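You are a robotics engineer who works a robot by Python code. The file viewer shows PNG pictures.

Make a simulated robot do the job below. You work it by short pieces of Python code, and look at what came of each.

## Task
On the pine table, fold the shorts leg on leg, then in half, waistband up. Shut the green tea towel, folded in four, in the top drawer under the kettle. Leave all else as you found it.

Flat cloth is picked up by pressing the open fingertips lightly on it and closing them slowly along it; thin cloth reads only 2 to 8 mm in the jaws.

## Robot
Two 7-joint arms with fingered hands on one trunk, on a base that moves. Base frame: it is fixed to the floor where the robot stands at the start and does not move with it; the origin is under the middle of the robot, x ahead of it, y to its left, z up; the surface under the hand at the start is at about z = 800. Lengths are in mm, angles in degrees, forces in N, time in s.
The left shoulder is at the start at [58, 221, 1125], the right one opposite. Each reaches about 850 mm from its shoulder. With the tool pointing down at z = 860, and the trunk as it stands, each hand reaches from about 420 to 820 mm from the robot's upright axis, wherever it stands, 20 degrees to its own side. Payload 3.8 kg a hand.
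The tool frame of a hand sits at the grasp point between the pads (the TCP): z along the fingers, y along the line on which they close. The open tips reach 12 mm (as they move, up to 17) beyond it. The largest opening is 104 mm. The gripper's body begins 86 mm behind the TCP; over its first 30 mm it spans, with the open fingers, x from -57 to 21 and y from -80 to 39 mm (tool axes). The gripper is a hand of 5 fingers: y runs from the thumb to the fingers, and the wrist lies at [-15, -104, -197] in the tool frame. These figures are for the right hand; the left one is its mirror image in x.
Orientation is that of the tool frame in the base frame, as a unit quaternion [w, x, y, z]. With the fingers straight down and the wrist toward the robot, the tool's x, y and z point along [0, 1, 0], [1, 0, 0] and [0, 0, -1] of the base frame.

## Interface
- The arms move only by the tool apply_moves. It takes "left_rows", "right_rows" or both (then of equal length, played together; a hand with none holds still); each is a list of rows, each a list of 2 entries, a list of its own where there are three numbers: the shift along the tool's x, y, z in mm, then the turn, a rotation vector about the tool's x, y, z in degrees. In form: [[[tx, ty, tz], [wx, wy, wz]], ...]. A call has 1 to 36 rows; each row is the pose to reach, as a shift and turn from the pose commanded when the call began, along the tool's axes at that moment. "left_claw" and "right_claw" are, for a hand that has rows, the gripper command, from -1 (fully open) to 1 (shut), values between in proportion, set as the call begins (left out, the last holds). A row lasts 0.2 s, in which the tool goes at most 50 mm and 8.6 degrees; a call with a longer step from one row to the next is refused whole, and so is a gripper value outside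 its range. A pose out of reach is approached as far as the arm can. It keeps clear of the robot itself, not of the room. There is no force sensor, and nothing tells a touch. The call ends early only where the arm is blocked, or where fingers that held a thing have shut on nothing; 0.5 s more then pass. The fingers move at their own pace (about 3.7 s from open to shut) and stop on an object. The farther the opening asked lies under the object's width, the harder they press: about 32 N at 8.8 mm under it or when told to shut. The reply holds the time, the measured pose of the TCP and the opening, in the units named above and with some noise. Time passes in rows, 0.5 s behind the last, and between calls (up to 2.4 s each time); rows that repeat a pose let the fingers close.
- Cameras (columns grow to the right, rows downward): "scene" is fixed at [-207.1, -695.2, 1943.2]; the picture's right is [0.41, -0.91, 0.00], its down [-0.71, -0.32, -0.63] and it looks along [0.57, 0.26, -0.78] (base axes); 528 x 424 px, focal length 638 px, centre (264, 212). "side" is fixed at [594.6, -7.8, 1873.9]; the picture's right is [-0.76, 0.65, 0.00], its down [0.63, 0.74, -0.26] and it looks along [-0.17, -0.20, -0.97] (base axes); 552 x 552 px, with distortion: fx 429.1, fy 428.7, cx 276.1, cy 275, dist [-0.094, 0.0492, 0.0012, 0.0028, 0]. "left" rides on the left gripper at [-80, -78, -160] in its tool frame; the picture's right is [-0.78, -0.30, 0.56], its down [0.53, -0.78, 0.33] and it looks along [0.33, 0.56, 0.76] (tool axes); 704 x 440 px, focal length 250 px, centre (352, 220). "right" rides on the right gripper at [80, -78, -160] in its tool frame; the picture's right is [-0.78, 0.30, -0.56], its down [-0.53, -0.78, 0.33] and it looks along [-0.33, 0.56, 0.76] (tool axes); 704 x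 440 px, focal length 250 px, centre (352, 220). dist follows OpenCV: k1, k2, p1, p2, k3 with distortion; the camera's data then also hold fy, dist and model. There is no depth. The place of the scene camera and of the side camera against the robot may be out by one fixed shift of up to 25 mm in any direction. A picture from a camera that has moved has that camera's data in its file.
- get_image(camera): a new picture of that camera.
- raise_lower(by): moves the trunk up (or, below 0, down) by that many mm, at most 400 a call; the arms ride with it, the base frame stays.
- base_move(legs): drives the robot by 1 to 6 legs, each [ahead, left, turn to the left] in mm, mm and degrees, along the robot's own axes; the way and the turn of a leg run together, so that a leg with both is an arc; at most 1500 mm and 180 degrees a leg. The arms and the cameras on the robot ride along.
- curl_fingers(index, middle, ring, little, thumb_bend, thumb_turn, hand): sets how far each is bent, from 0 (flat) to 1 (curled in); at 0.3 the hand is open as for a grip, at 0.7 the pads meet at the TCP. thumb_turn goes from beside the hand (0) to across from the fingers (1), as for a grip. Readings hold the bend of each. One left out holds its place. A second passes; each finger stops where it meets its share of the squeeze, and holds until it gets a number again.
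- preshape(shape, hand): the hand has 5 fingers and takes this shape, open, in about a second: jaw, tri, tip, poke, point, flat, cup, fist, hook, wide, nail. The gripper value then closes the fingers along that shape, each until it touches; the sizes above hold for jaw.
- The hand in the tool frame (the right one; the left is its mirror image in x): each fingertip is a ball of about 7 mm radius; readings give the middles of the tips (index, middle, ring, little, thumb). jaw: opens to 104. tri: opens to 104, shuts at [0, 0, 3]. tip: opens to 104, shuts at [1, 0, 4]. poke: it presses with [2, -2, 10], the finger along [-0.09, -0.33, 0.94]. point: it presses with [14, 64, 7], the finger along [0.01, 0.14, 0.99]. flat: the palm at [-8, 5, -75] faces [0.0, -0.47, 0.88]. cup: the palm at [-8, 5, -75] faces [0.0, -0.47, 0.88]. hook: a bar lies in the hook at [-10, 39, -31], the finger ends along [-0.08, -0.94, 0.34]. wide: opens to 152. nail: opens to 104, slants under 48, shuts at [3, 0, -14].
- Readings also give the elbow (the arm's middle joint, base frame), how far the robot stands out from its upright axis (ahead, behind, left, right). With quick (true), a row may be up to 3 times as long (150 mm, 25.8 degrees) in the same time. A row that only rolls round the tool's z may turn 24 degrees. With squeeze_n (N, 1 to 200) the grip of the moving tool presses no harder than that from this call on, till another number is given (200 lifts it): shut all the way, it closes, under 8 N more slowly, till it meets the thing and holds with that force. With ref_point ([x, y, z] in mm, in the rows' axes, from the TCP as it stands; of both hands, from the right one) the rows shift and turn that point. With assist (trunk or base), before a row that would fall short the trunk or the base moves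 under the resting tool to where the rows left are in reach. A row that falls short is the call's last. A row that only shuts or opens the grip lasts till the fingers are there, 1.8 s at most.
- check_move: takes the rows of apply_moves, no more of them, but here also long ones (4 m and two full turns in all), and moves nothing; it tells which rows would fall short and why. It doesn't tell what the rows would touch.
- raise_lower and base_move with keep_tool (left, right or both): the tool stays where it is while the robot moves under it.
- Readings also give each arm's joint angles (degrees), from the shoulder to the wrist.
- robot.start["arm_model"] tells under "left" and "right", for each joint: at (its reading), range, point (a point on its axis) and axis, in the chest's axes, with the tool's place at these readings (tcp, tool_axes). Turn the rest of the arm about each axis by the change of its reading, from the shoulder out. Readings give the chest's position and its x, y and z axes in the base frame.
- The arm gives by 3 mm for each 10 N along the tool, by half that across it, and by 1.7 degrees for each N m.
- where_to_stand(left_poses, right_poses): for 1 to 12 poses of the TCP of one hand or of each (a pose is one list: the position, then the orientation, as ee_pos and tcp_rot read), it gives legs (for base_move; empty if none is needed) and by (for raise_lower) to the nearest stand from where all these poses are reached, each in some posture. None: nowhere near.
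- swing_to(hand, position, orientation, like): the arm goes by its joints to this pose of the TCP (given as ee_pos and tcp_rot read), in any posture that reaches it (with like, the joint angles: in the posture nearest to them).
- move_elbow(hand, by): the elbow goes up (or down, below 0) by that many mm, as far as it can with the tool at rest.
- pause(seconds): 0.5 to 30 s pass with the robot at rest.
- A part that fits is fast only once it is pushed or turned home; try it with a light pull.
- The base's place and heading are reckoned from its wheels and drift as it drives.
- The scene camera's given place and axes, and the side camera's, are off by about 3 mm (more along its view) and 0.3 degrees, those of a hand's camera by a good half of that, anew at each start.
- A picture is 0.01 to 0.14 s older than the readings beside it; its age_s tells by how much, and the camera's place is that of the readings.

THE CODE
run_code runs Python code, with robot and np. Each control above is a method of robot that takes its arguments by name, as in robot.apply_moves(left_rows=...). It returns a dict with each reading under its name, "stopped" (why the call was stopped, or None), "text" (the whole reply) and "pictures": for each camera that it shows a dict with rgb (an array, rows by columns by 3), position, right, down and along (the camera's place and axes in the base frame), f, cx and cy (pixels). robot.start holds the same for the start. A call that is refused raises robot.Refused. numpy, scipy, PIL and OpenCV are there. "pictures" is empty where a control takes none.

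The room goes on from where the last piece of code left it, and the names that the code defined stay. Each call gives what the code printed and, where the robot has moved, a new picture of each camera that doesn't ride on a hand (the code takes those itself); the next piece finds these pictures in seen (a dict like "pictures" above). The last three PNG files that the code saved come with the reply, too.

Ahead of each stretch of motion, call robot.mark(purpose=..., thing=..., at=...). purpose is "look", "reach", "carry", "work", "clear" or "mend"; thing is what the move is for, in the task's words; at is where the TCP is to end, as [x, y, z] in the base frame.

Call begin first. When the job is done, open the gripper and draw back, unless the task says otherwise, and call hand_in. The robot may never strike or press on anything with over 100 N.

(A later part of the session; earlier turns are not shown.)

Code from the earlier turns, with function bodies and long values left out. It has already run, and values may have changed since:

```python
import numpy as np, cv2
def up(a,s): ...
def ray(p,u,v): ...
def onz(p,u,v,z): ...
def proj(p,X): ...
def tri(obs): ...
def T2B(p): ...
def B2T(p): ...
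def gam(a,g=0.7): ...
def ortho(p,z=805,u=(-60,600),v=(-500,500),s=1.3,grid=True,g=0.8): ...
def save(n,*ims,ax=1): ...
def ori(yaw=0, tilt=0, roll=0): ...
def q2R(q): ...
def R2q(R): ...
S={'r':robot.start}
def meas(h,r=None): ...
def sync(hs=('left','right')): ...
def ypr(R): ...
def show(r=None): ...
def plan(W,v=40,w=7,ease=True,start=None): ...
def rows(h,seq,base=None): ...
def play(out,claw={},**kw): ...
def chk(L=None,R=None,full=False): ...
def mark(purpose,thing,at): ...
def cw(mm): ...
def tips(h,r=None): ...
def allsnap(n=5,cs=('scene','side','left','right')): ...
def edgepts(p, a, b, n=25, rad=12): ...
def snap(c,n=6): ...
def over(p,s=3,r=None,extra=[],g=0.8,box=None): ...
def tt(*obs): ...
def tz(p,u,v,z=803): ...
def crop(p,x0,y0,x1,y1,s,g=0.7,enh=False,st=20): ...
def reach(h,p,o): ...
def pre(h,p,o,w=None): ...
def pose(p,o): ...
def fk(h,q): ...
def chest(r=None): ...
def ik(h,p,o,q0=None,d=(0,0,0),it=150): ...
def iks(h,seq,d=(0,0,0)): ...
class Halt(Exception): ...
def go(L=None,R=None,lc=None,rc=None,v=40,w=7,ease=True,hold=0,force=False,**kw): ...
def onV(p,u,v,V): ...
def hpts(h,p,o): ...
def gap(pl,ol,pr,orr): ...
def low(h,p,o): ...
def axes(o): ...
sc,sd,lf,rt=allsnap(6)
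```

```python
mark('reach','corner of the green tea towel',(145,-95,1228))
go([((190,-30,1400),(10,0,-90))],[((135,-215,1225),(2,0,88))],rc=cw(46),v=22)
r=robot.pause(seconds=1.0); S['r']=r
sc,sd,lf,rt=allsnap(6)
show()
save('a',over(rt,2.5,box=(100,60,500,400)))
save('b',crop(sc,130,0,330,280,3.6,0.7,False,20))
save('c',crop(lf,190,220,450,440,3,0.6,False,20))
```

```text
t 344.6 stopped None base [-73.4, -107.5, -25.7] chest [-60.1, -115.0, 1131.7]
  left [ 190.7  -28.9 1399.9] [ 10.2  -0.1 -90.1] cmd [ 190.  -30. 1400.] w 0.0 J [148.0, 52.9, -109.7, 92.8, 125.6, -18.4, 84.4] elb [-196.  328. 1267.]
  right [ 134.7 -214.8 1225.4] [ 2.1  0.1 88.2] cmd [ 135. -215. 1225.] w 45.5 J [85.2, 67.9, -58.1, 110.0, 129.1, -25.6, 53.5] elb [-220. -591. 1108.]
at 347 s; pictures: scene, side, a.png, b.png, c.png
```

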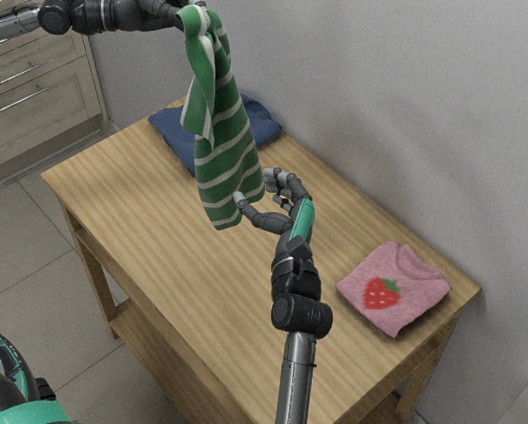

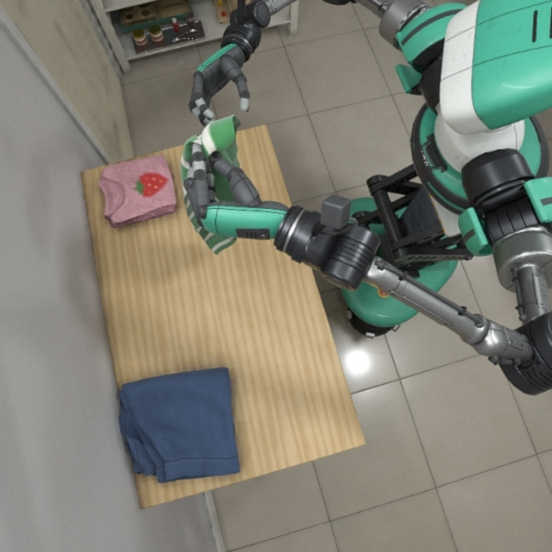

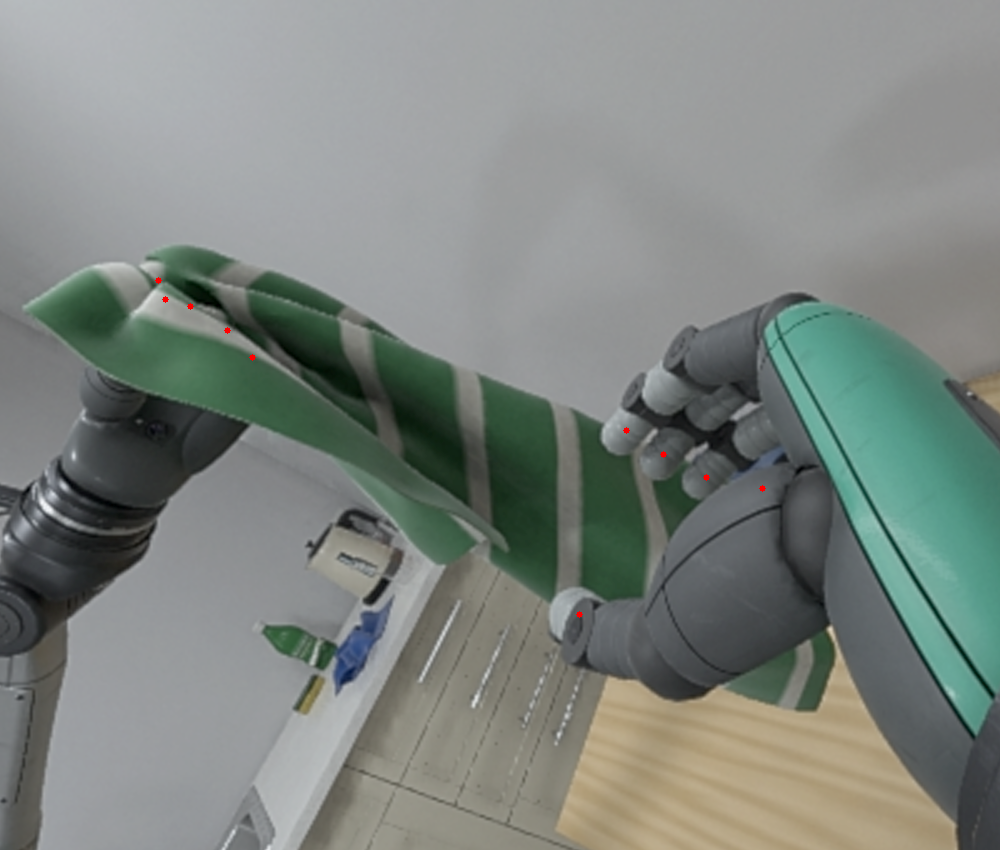

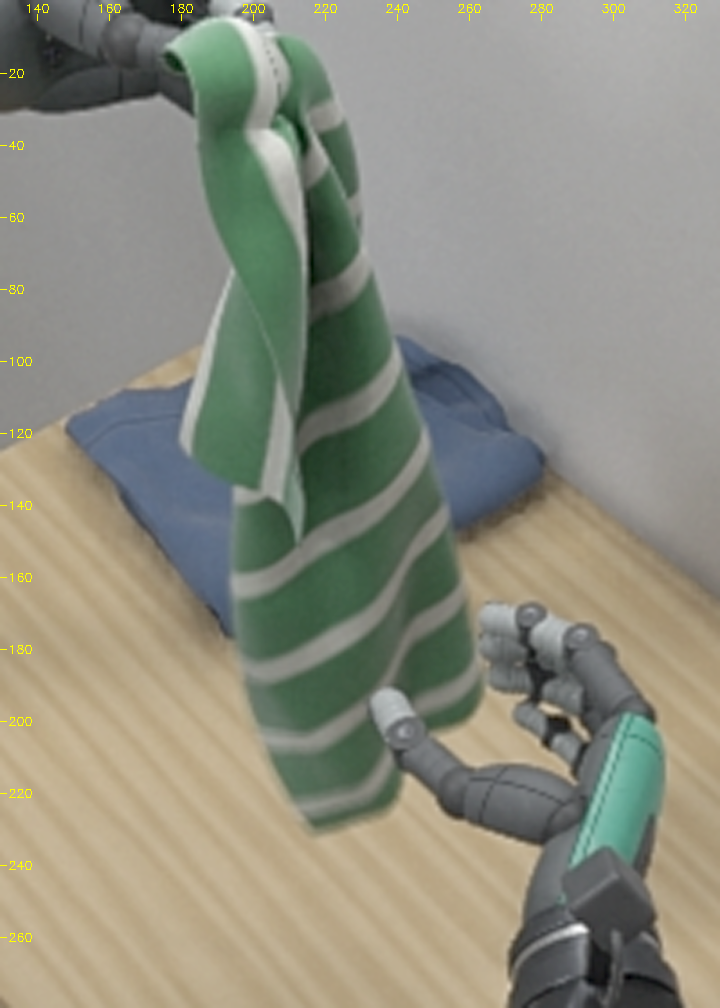

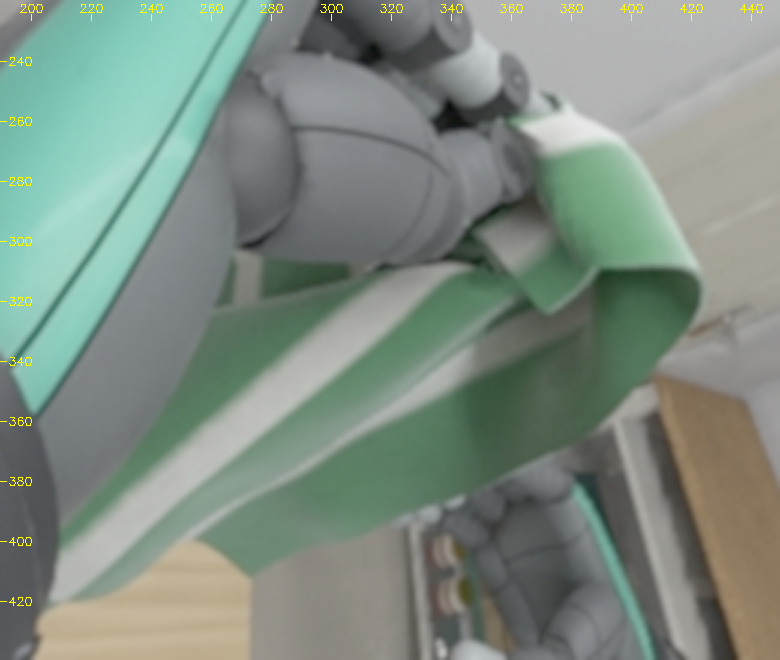

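```python
save('a',crop(rt,230,220,350,320,8,0.6,False,10))
print('corner',tt((rt,303,280),(sc,213,150)),tt((rt,303,280),(lf,273,411)),tt((sc,213,150),(lf,273,411)))
print('stripe1',tt((rt,291,278),(sc,205,137)),tt((rt,291,278),(lf,254,399)))
print('stripe2',tt((rt,276,286),(sc,181,122)),tt((rt,276,286),(lf,207,420)))
print('end edge up',tt((rt,240,243),(sc,205,95)),tt((rt,265,260),(lf,300,402)),tt((rt,240,243),(lf,340,387)))
```

```text
corner (array([ 145.4,  -97.4, 1212.3]), [2.6, 2.6]) (array([ 141.1, -104.3, 1213.8]), [0.2, 0.2]) (array([ 142.6, -101.8, 1218.1]), [2.2, 2.2])
stripe1 (array([ 148.8,  -71.6, 1218.9]), [3.6, 3.6]) (array([ 147.7,  -74.2, 1219.2]), [3.0, 3.0])
stripe2 (array([ 143.5,  -14.7, 1215.7]), [2.5, 2.5]) (array([ 136.8,  -30.1, 1218.6]), [1.0, 1.0])
end edge up (array([ 160.8,  -61.3, 1292.3]), [5.6, 5.6]) (array([ 139.6,  -99.4, 1260.8]), [1.7, 1.7]) (array([ 139.9, -119. , 1295.1]), [2.1, 2.1])
at 347 s; pictures: a.png
```

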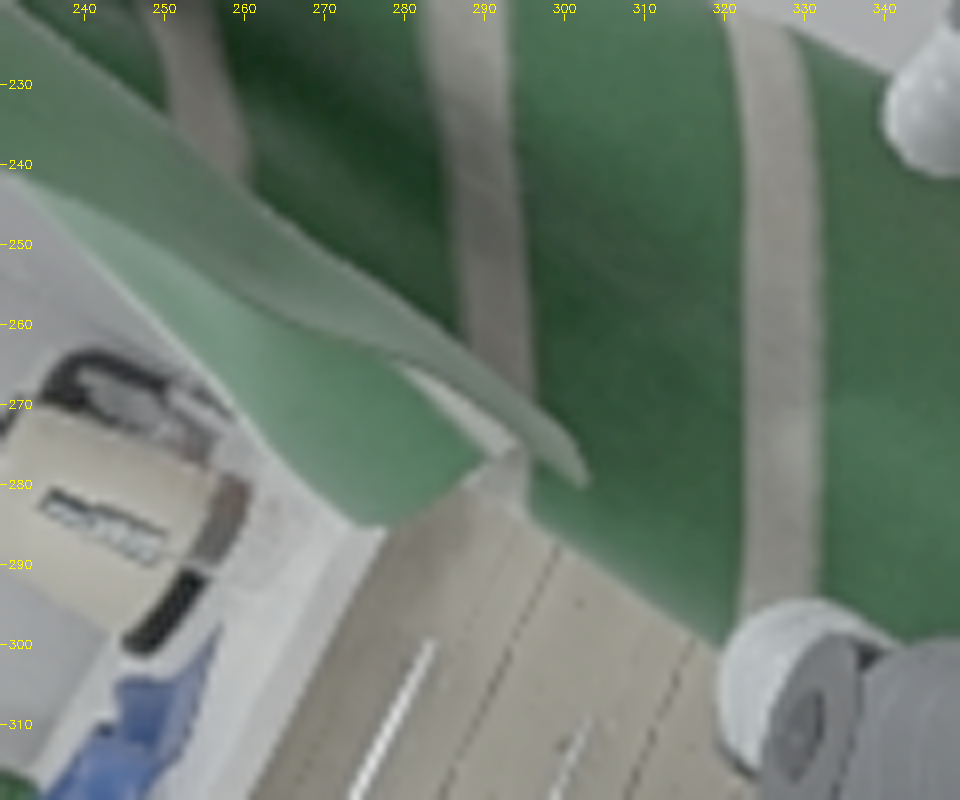

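```python
go(None,[((143,-130,1232),(0,0,88)),((144,-89,1232),(0,0,88))],v=25)
rta=snap('right')
go(None,[(None,)],rc=1,ease=False)
sc,sd,lf,rt=allsnap(5)
show()
save('a',crop(rta,220,170,420,340,3.5,0.6),crop(rt,220,170,420,340,3.5,0.6))
save('b',crop(sc,150,60,300,230,5,0.7,False,20))
save('c',crop(lf,190,300,400,440,4,0.6,False,20))
print(S['r']['right_fingertips'])
```

```text
t 352.2 stopped None base [-73.4, -107.5, -25.7] chest [-60.5, -114.9, 1132.8]
  left [ 190.7  -28.9 1399.9] [ 10.2  -0.1 -90.1] cmd [ 190.  -30. 1400.] w 0.0 J [147.8, 52.9, -109.7, 92.9, 125.6, -18.3, 84.3] elb [-197.  328. 1268.]
  right [ 143.6  -88.7 1232.6] [ 0.1 -0.  87.9] cmd [ 144.  -89. 1232.] w 0.0 J [106.3, 52.4, -81.5, 110.9, 76.3, -14.3, 111.0] elb [-153. -545. 1155.]
[[6.5, 3.4, 4.6], [-11.9, -0.2, 5.7], [-27.0, 0.0, 0.2], [-42.1, 2.2, -11.7], [-0.5, -6.4, 3.2]]
at 355 s; pictures: scene, side, a.png, b.png, c.png
```

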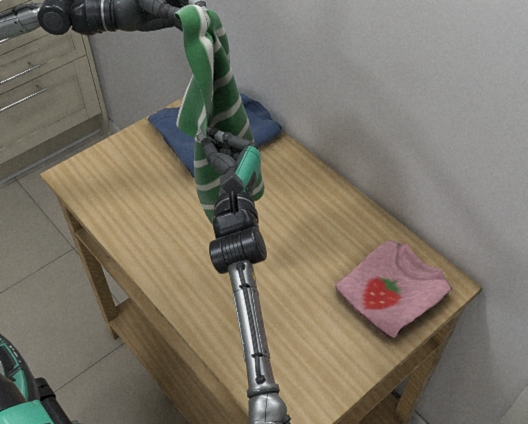

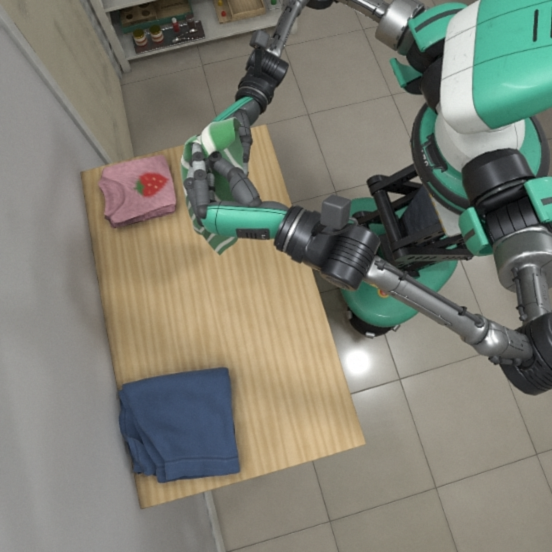

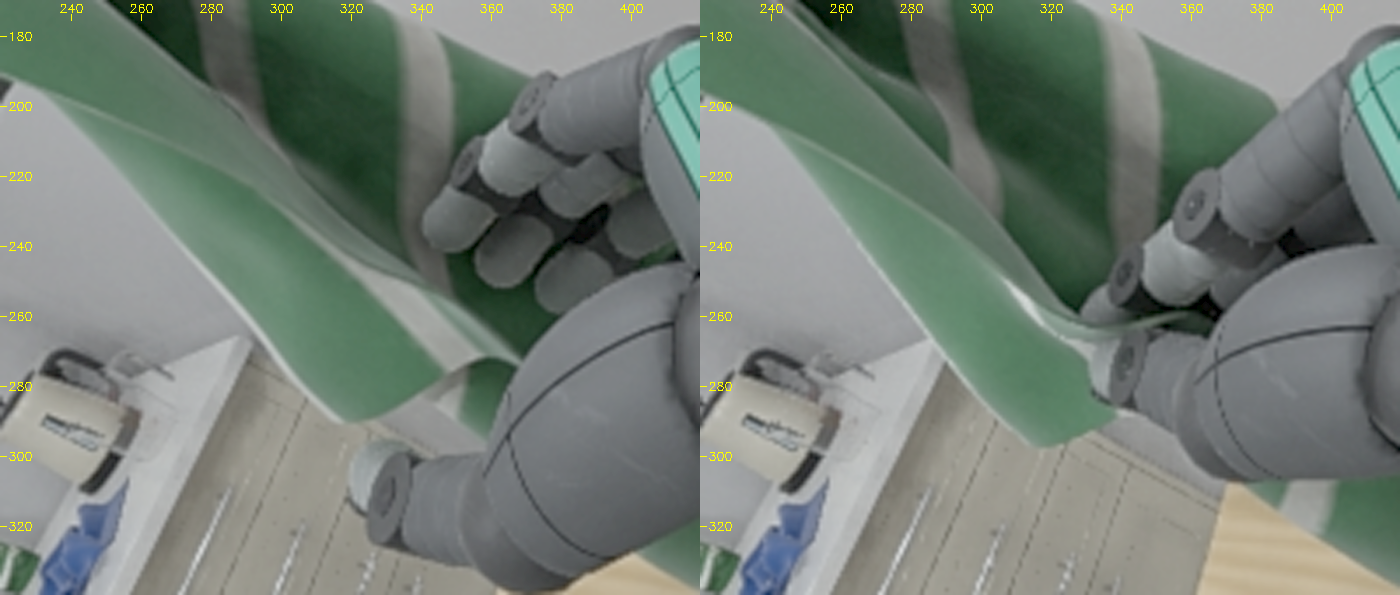

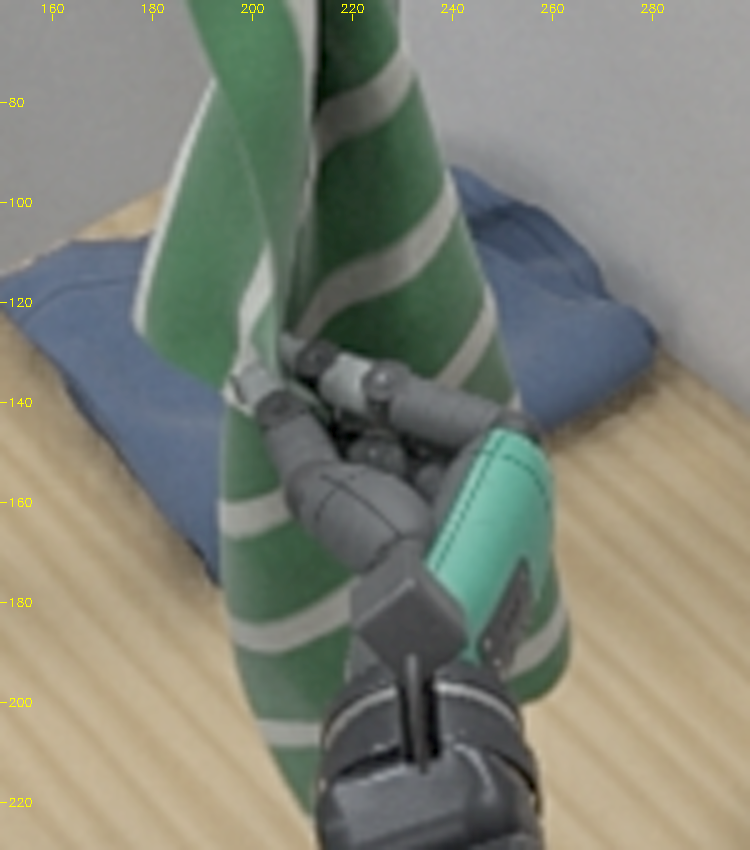

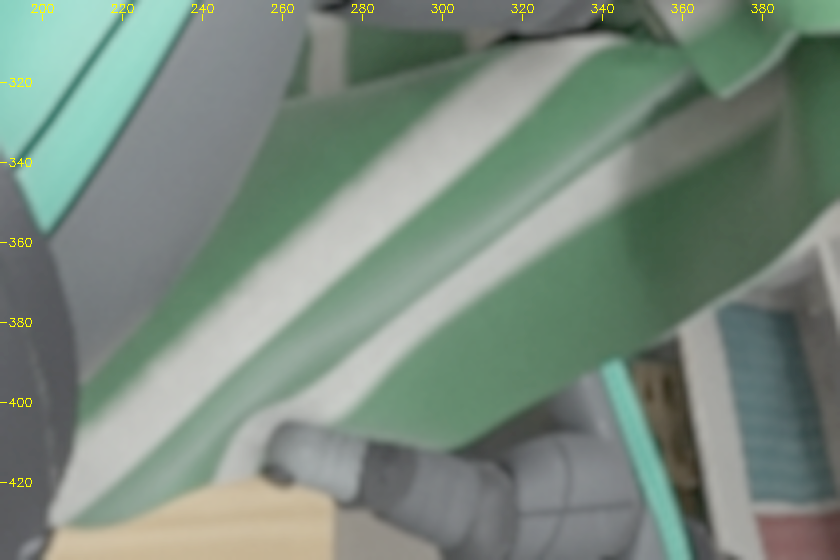

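```python
mark('work','spread the green tea towel',(185,-200,1400))
print(ik('right',(185,-200,1400),(10,30,55)),ik('right',(185,-200,1400),(10,10,75)))
go(None,[((160,-170,1300),(4,8,78)),((185,-198,1400),(10,20,65))],v=30)
r=robot.pause(seconds=0.8); S['r']=r
sc,sd,lf,rt=allsnap(5)
show()
save('a',lf['rgb'],rt['rgb'],ax=0)
save('b',crop(sc,130,0,380,280,3.6,0.7,False,20))
```

```text
(array([103.,  32., -34.,  75.,  92., -63.,  35.]), 0.0, 0.0, array([ -97., -474., 1167.])) (array([100.,  27., -26.,  67.,  97., -71.,  50.]), 0.0, 0.0, array([ -84., -451., 1156.]))
t 358.3 stopped None base [-73.4, -107.5, -25.7] chest [-60.1, -115.1, 1131.8]
  left [ 190.8  -28.8 1399.9] [ 10.2  -0.1 -90.1] cmd [ 190.  -30. 1400.] w 0.0 J [148.0, 52.9, -109.7, 92.8, 125.6, -18.4, 84.4] elb [-196.  328. 1268.]
  right [ 184.7 -197.2 1399.3] [10.  19.9 65. ] cmd [ 185. -198. 1400.] w 0.0 J [116.2, 40.2, -59.9, 69.5, 120.5, -54.4, 35.8] elb [-126. -500. 1208.]
at 362 s; pictures: scene, side, a.png, b.png
```

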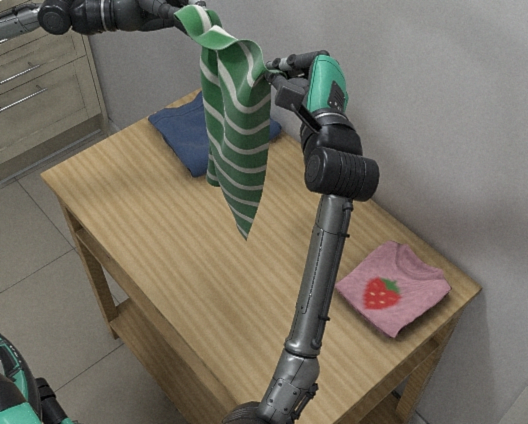

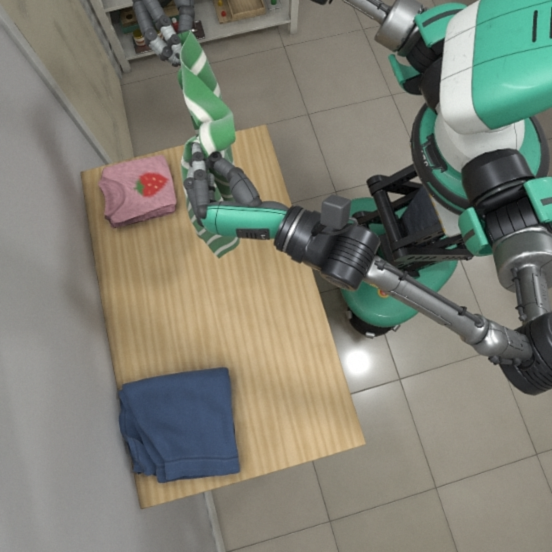

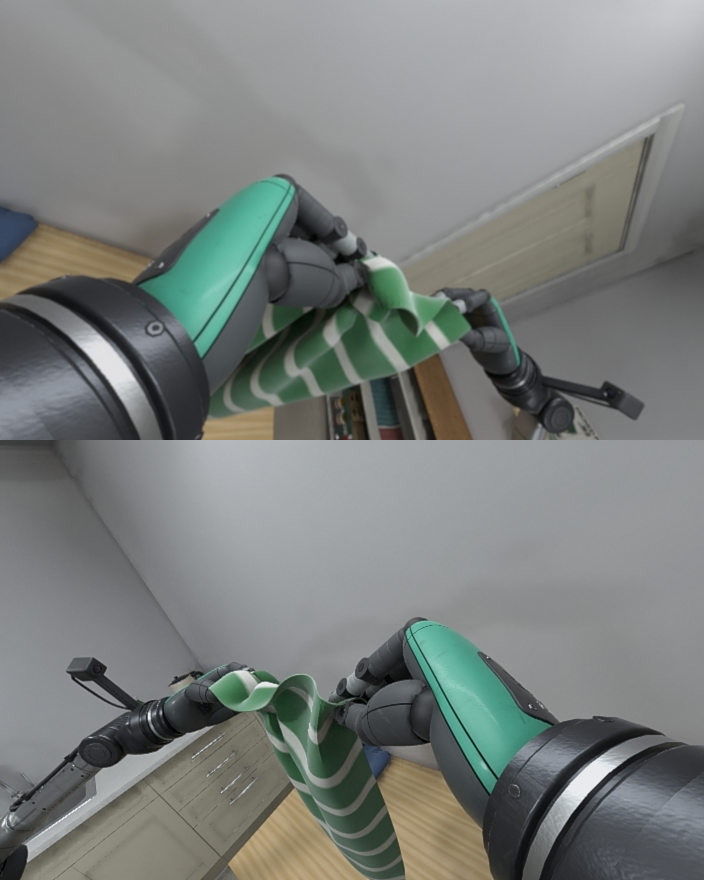

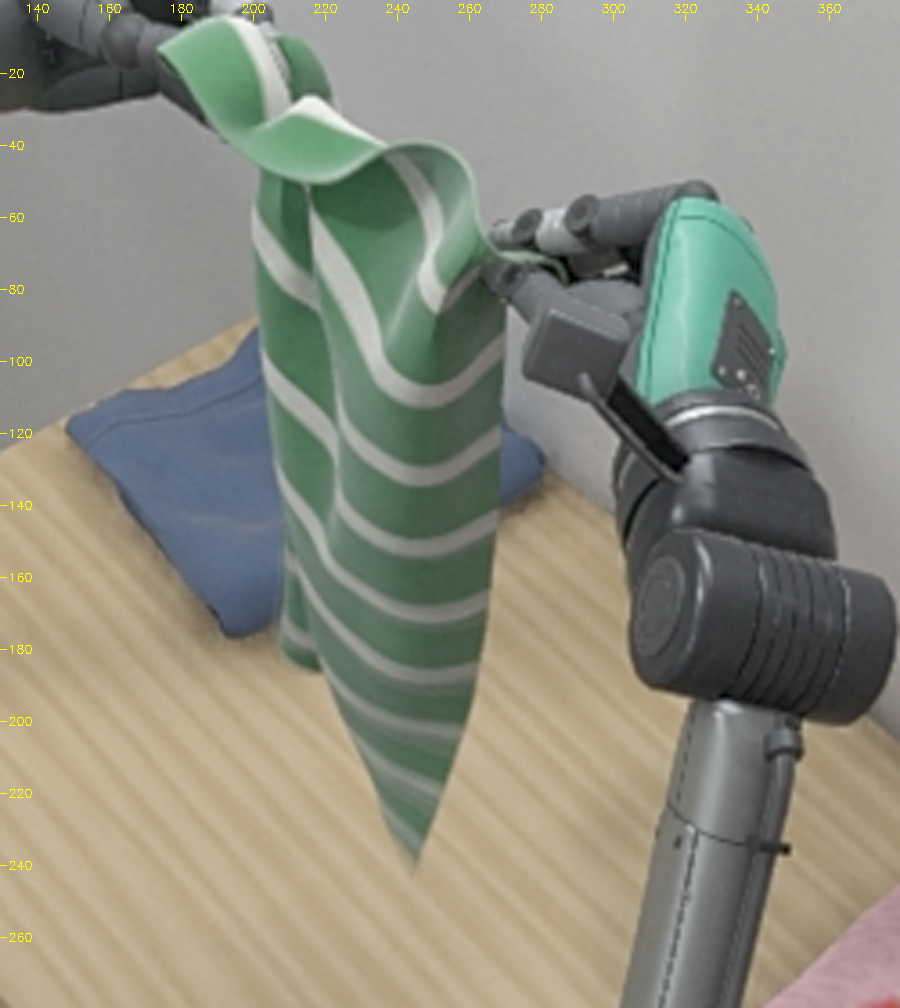

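```python
go([((188,-32,1405),(10,0,-90))],[((170,-170,1485),(8,25,65))],v=30)
mark('reach','second corner of the green tea towel',(150,-130,1150))
go([((186,-28,1405),(10,0,-90))],None,lc=cw(40),v=2,ease=False,hold=2)
go([((175,30,1390),(5,0,-90)),((140,40,1180),(-5,0,-90))],None,lc=cw(46),v=35)
r=robot.pause(seconds=1.0); S['r']=r
sc,sd,lf,rt=allsnap(6)
show()
save('a',lf['rgb'],rt['rgb'],ax=0)
save('b',crop(sc,130,0,380,280,3.6,0.7,False,20))
```

```text
t 368.8 stopped None base [-73.4, -107.5, -25.7] chest [-59.7, -115.0, 1131.0]
  left [ 141.2   40.9 1179.2] [ -4.7   0.  -89.9] cmd [ 140.   40. 1180.] w 44.5 J [78.5, 75.6, -59.7, 107.6, 157.0, -28.2, 23.4] elb [-237.  390. 1103.]
  right [ 169.4 -169.4 1484.9] [ 8.2 24.8 65.1] cmd [ 170. -170. 1485.] w 0.0 J [127.4, 32.1, -62.0, 59.4, 118.4, -54.6, 38.1] elb [-126. -465. 1259.]
at 373 s; pictures: scene, side, a.png, b.png
```

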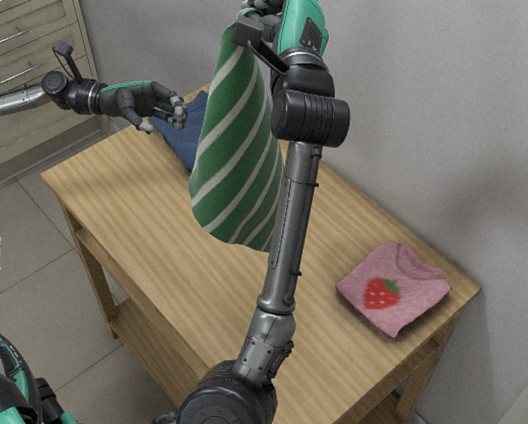

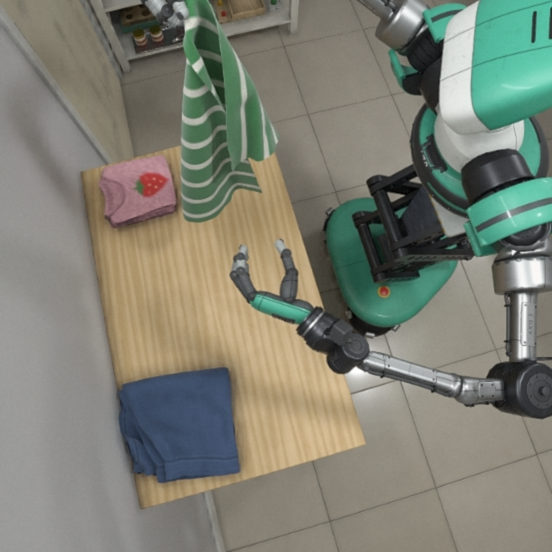

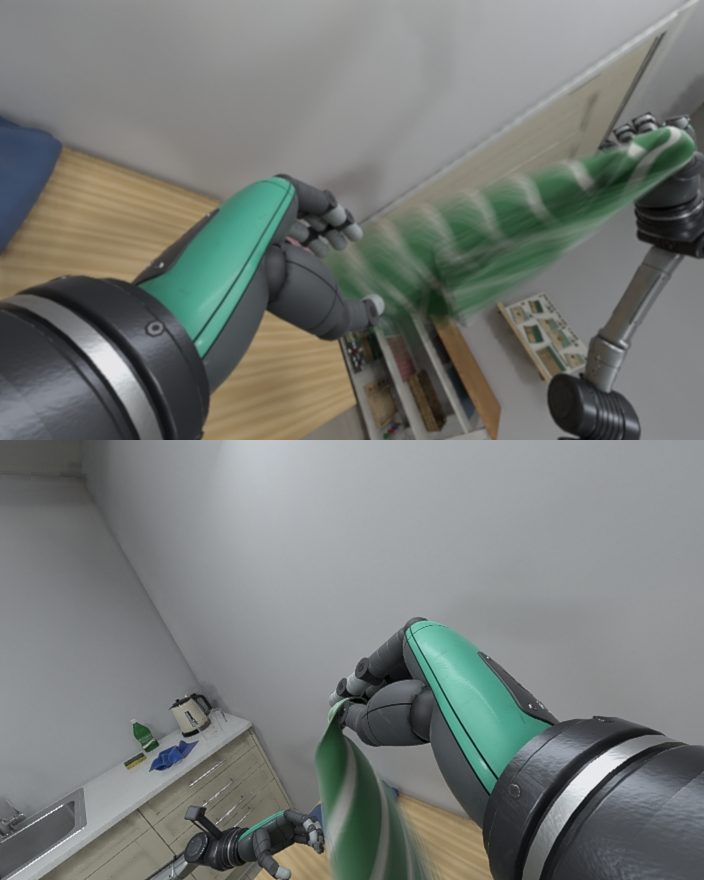

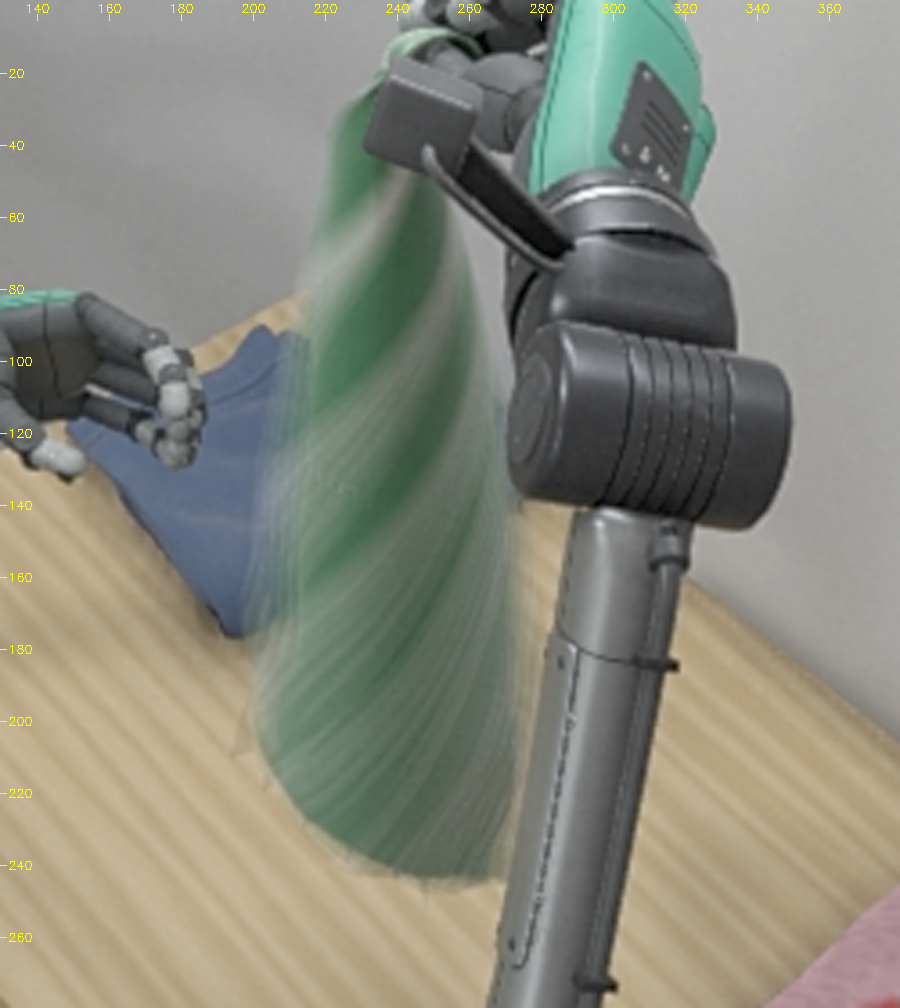

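```python
r=robot.pause(seconds=3.0); S['r']=r
sc,sd,lf,rt=allsnap(3)
lf_b=snap('left',3)
print(np.abs(lf['rgb'].astype(float)-lf_b['rgb']).max(), S['r']['t'])
save('a',crop(lf,300,90,704,380,2.8,0.7,False,20))
save('b',crop(sc,150,0,330,280,3.6,0.7,False,20))
save('c',crop(sd,160,0,310,240,4,0.7,False,20))
```

```text
143.0 378.6
at 381 s; pictures: scene, side, a.png, b.png, c.png
```

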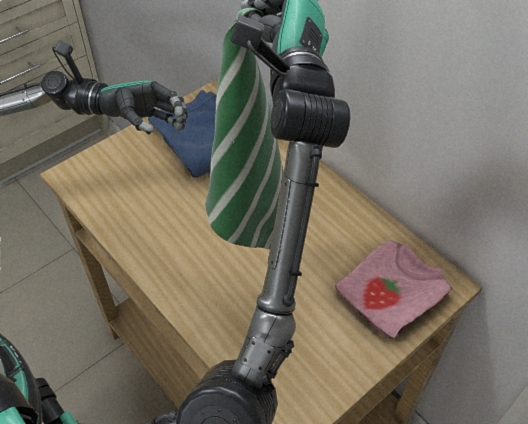

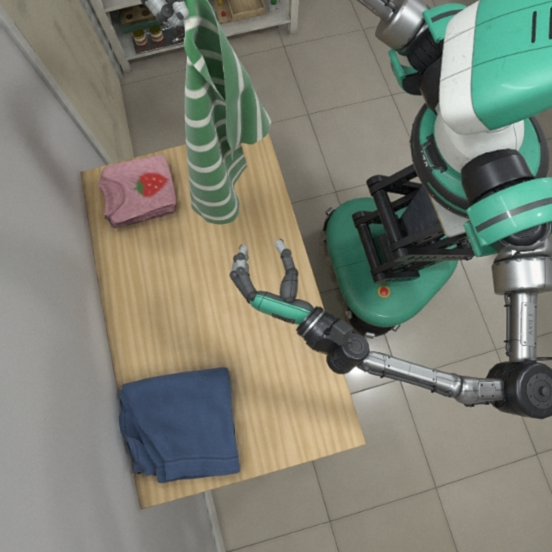

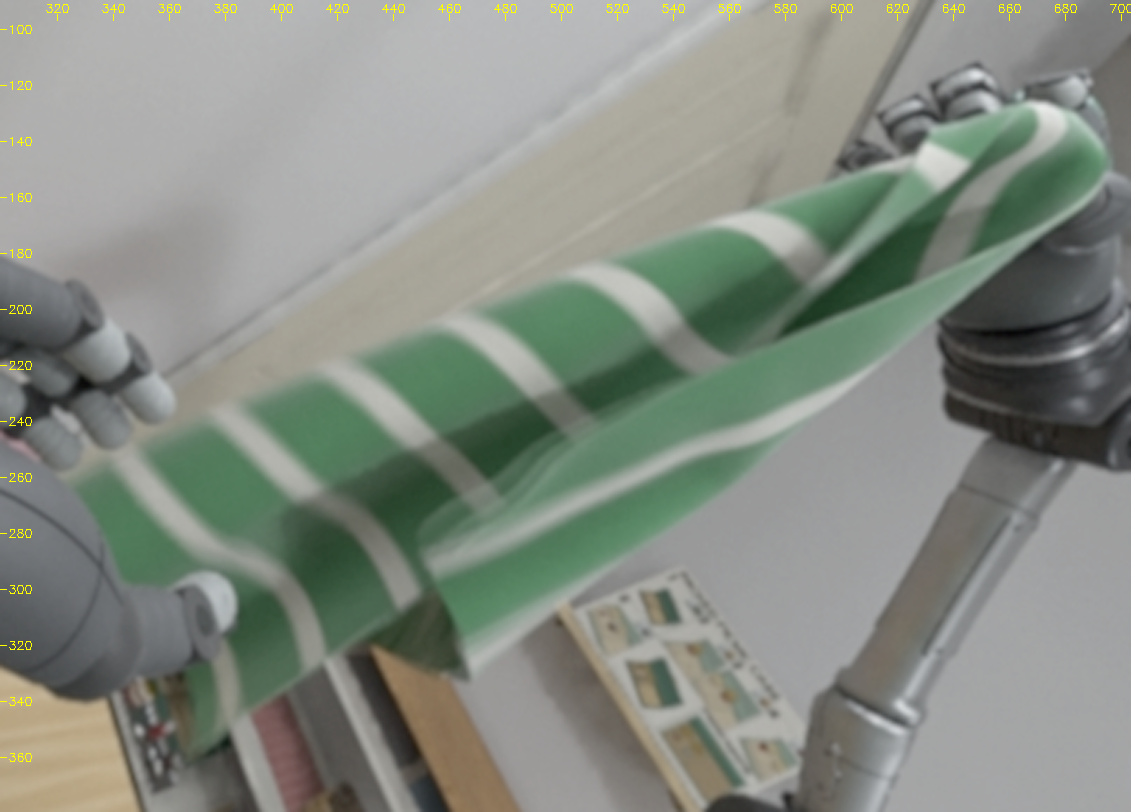

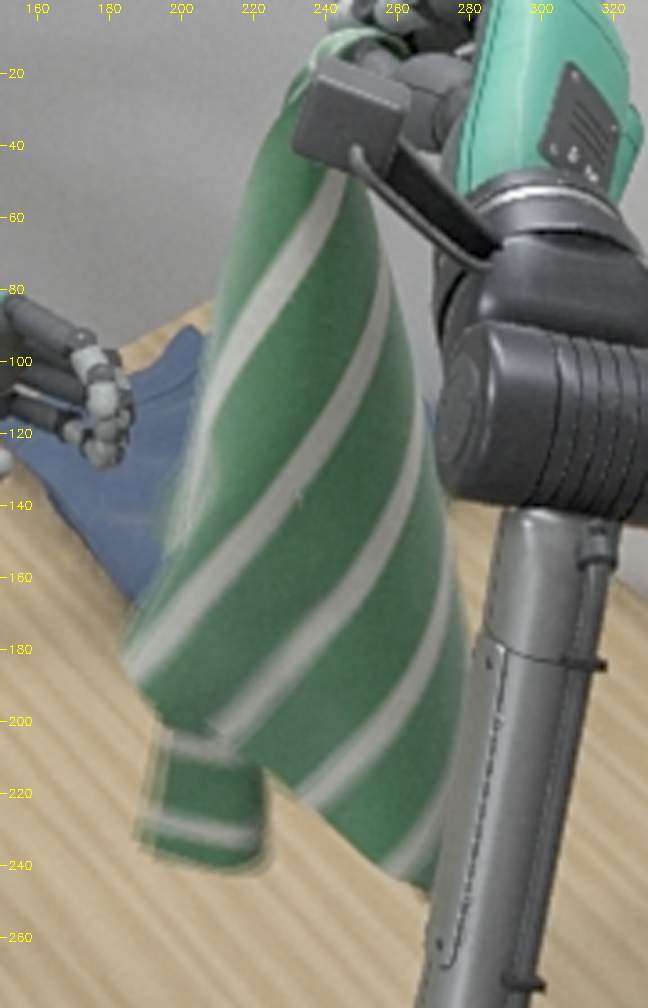

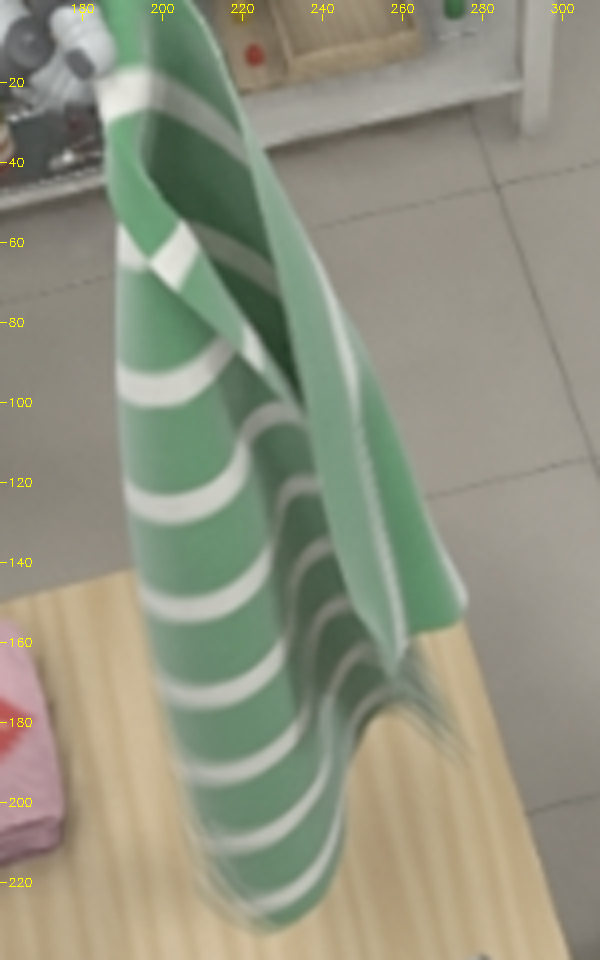

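```python
r=robot.pause(seconds=4.0); S['r']=r
ims=[];pics=[]
for i in range(4):
    p=snap('left',1); pics.append(p); ims.append(crop(p,400,220,520,350,3.5,0.7,False,20))
save('a',*ims)
sc,sd,lf,rt=allsnap(2)
save('b',crop(sd,210,90,300,200,6,0.7,False,10),crop(sc,170,100,260,210,6,0.7,False,10))
save('c',crop(lf,410,220,530,350,7,0.7,True,10))
```

```text
at 390 s; pictures: scene, side, a.png, b.png, c.png
```

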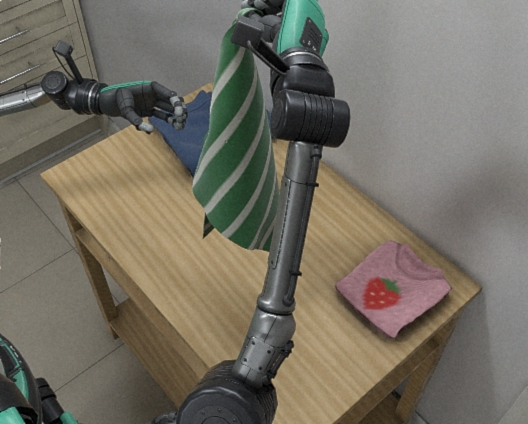

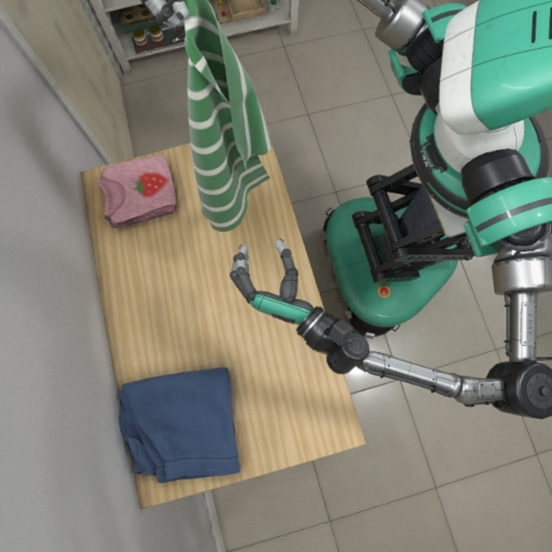

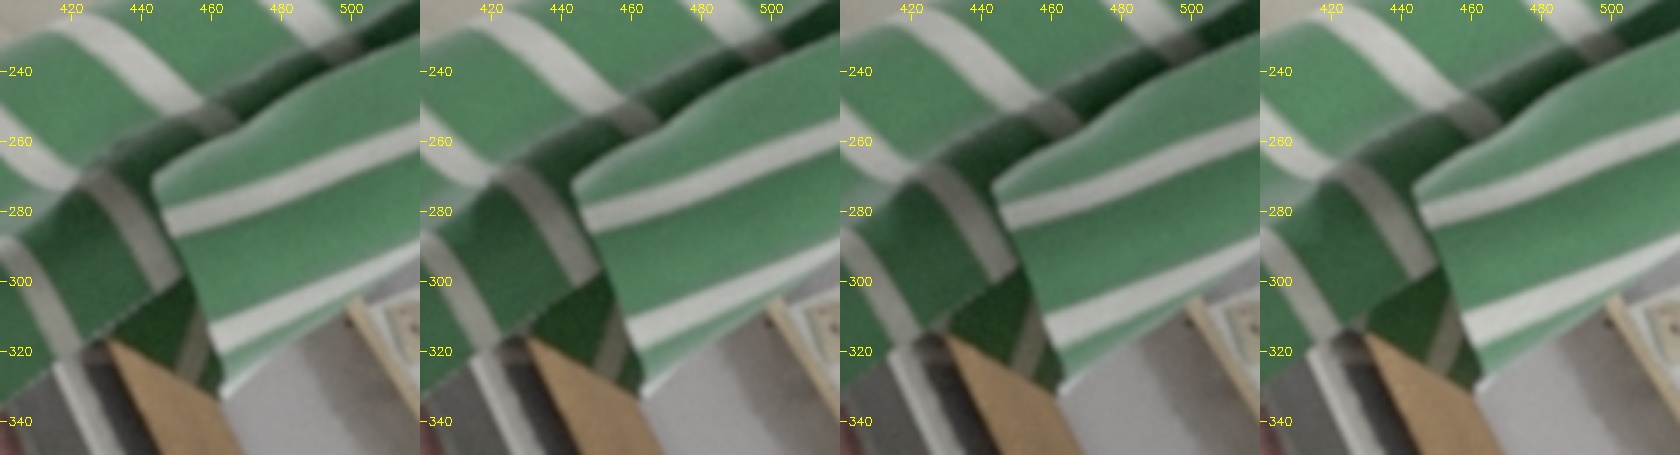

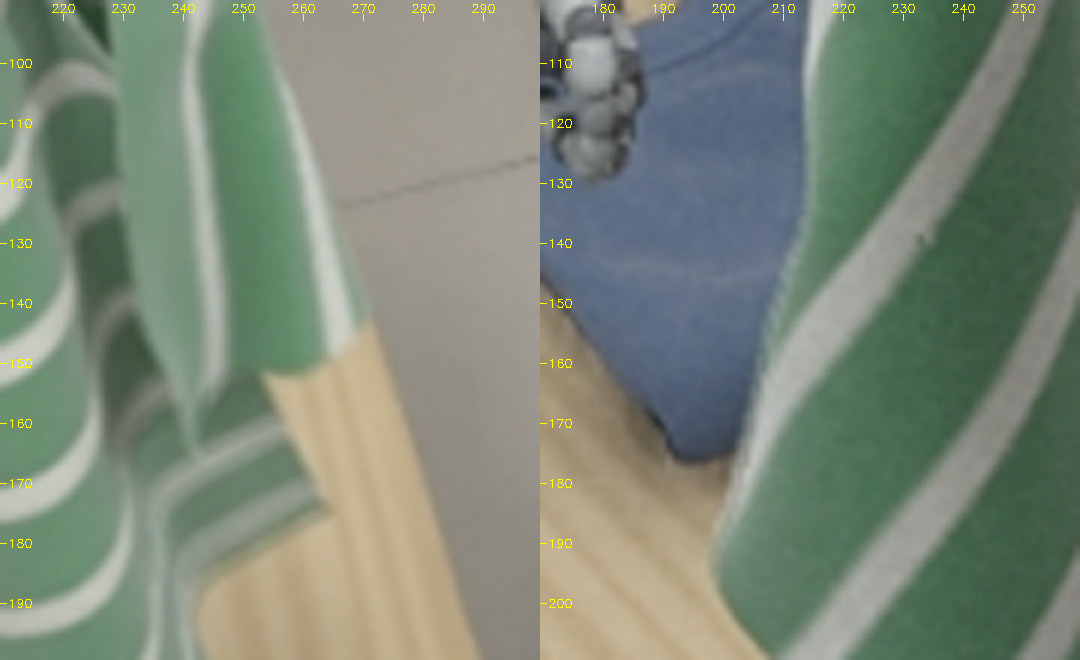

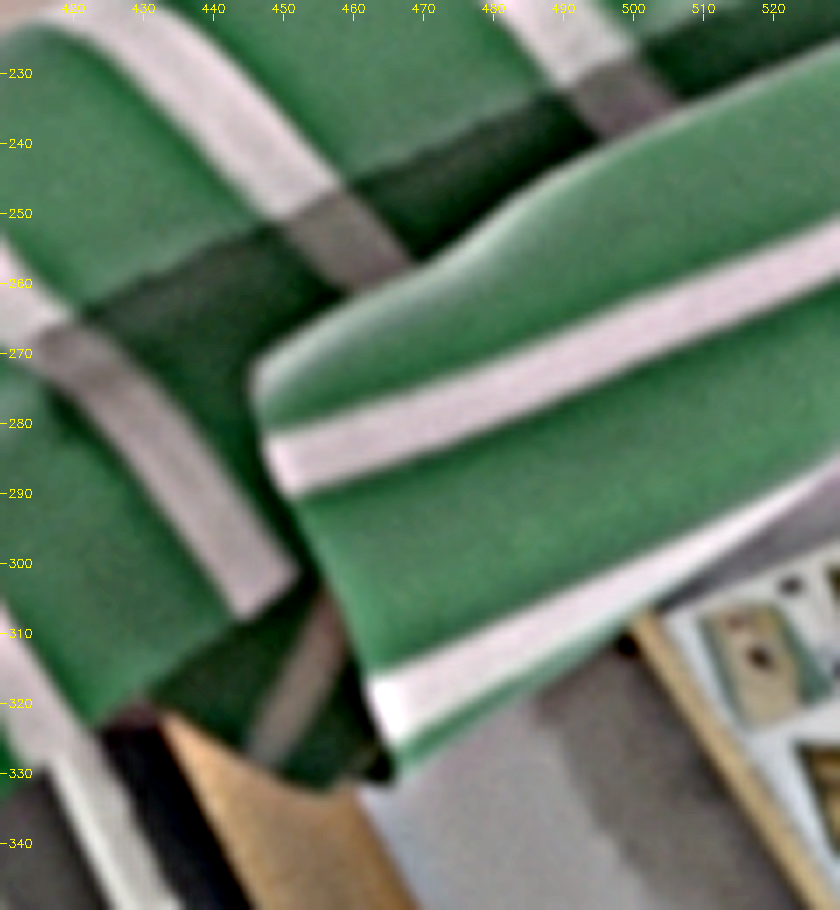

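```python
print('corner',tt((lf,445,273),(sd,242,166)))
print('stripe1',tt((lf,449,286),(sd,246,152)))
print('stripe2',tt((lf,464,320),(sd,266,148)))
ims=[];ts=[]
for i in range(8):
    r=robot.pause(seconds=0.5); S['r']=r
    p=snap('side',1); ims.append(crop(p,220,120,290,190,3,0.7,False,10)); ts.append(r['t'])
print(ts)
save('a',*ims)
```

```text
corner (array([ 136. , -105.4, 1211.6]), [1.4, 1.4])
stripe1 (array([ 123.5, -134.4, 1203.7]), [0.3, 0.3])
stripe2 (array([  84.4, -136.1, 1198.2]), [1.9, 1.9])
[393.5, 394.3, 395.1, 395.9, 396.7, 397.4, 398.2, 399.0]
at 399 s; pictures: scene, side, a.png
```

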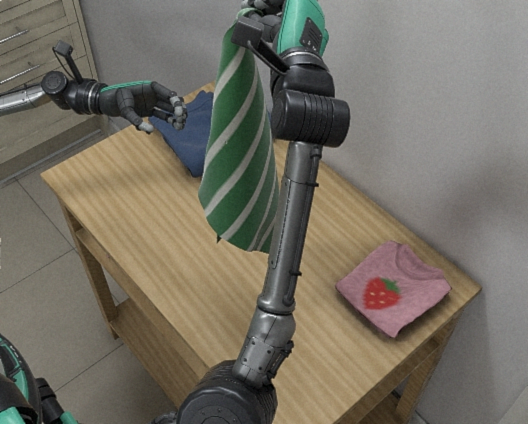

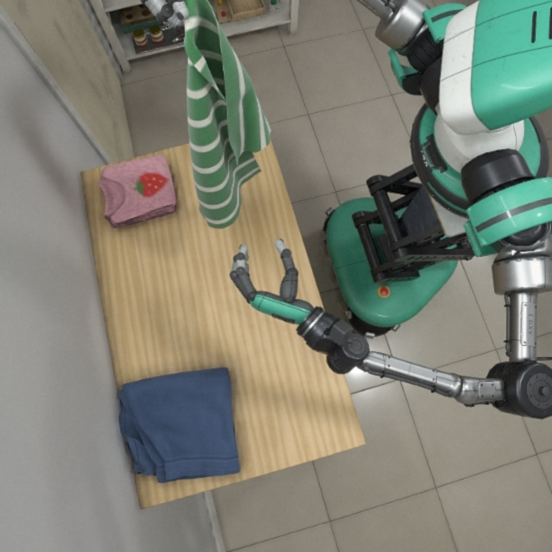

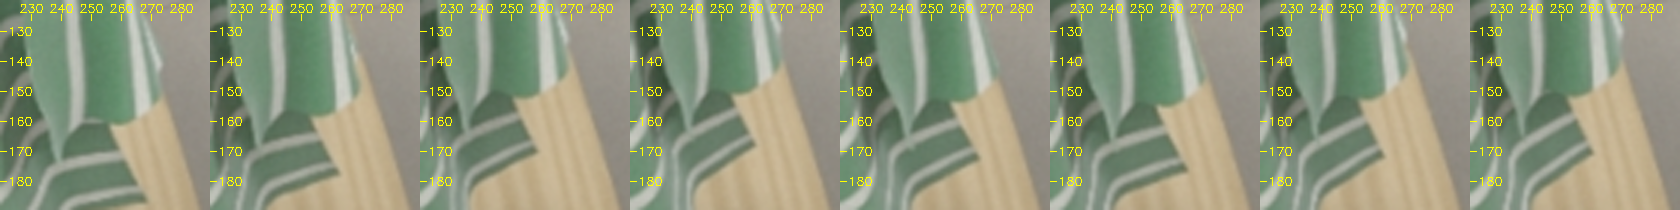

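```python
go([((156,-55,1225),(-20,0,-90)),((137,-115,1229),(-20,0,-90))],None,v=25)
lfa=snap('left',1); sda=snap('side',1)
save('a',over(lfa,4,box=(290,170,500,350)),crop(sda,200,110,300,220,6.5,0.7,False,10))
show()
```

```text
t 401.1 stopped None base [-73.4, -107.5, -25.7] chest [-60.3, -114.9, 1132.7]
  left [ 138.8 -114.1 1228.2] [-19.9  -0.  -90.1] cmd [ 137. -115. 1229.] w 44.5 J [86.5, 47.7, -58.9, 97.2, 135.9, -33.6, 42.8] elb [-122.  309. 1093.]
  right [ 169.4 -169.3 1484.6] [ 8.2 24.8 65.1] cmd [ 170. -170. 1485.] w 0.0 J [127.0, 32.3, -62.1, 59.8, 118.4, -54.4, 38.0] elb [-126. -465. 1259.]
at 402 s; pictures: scene, side, a.png
```

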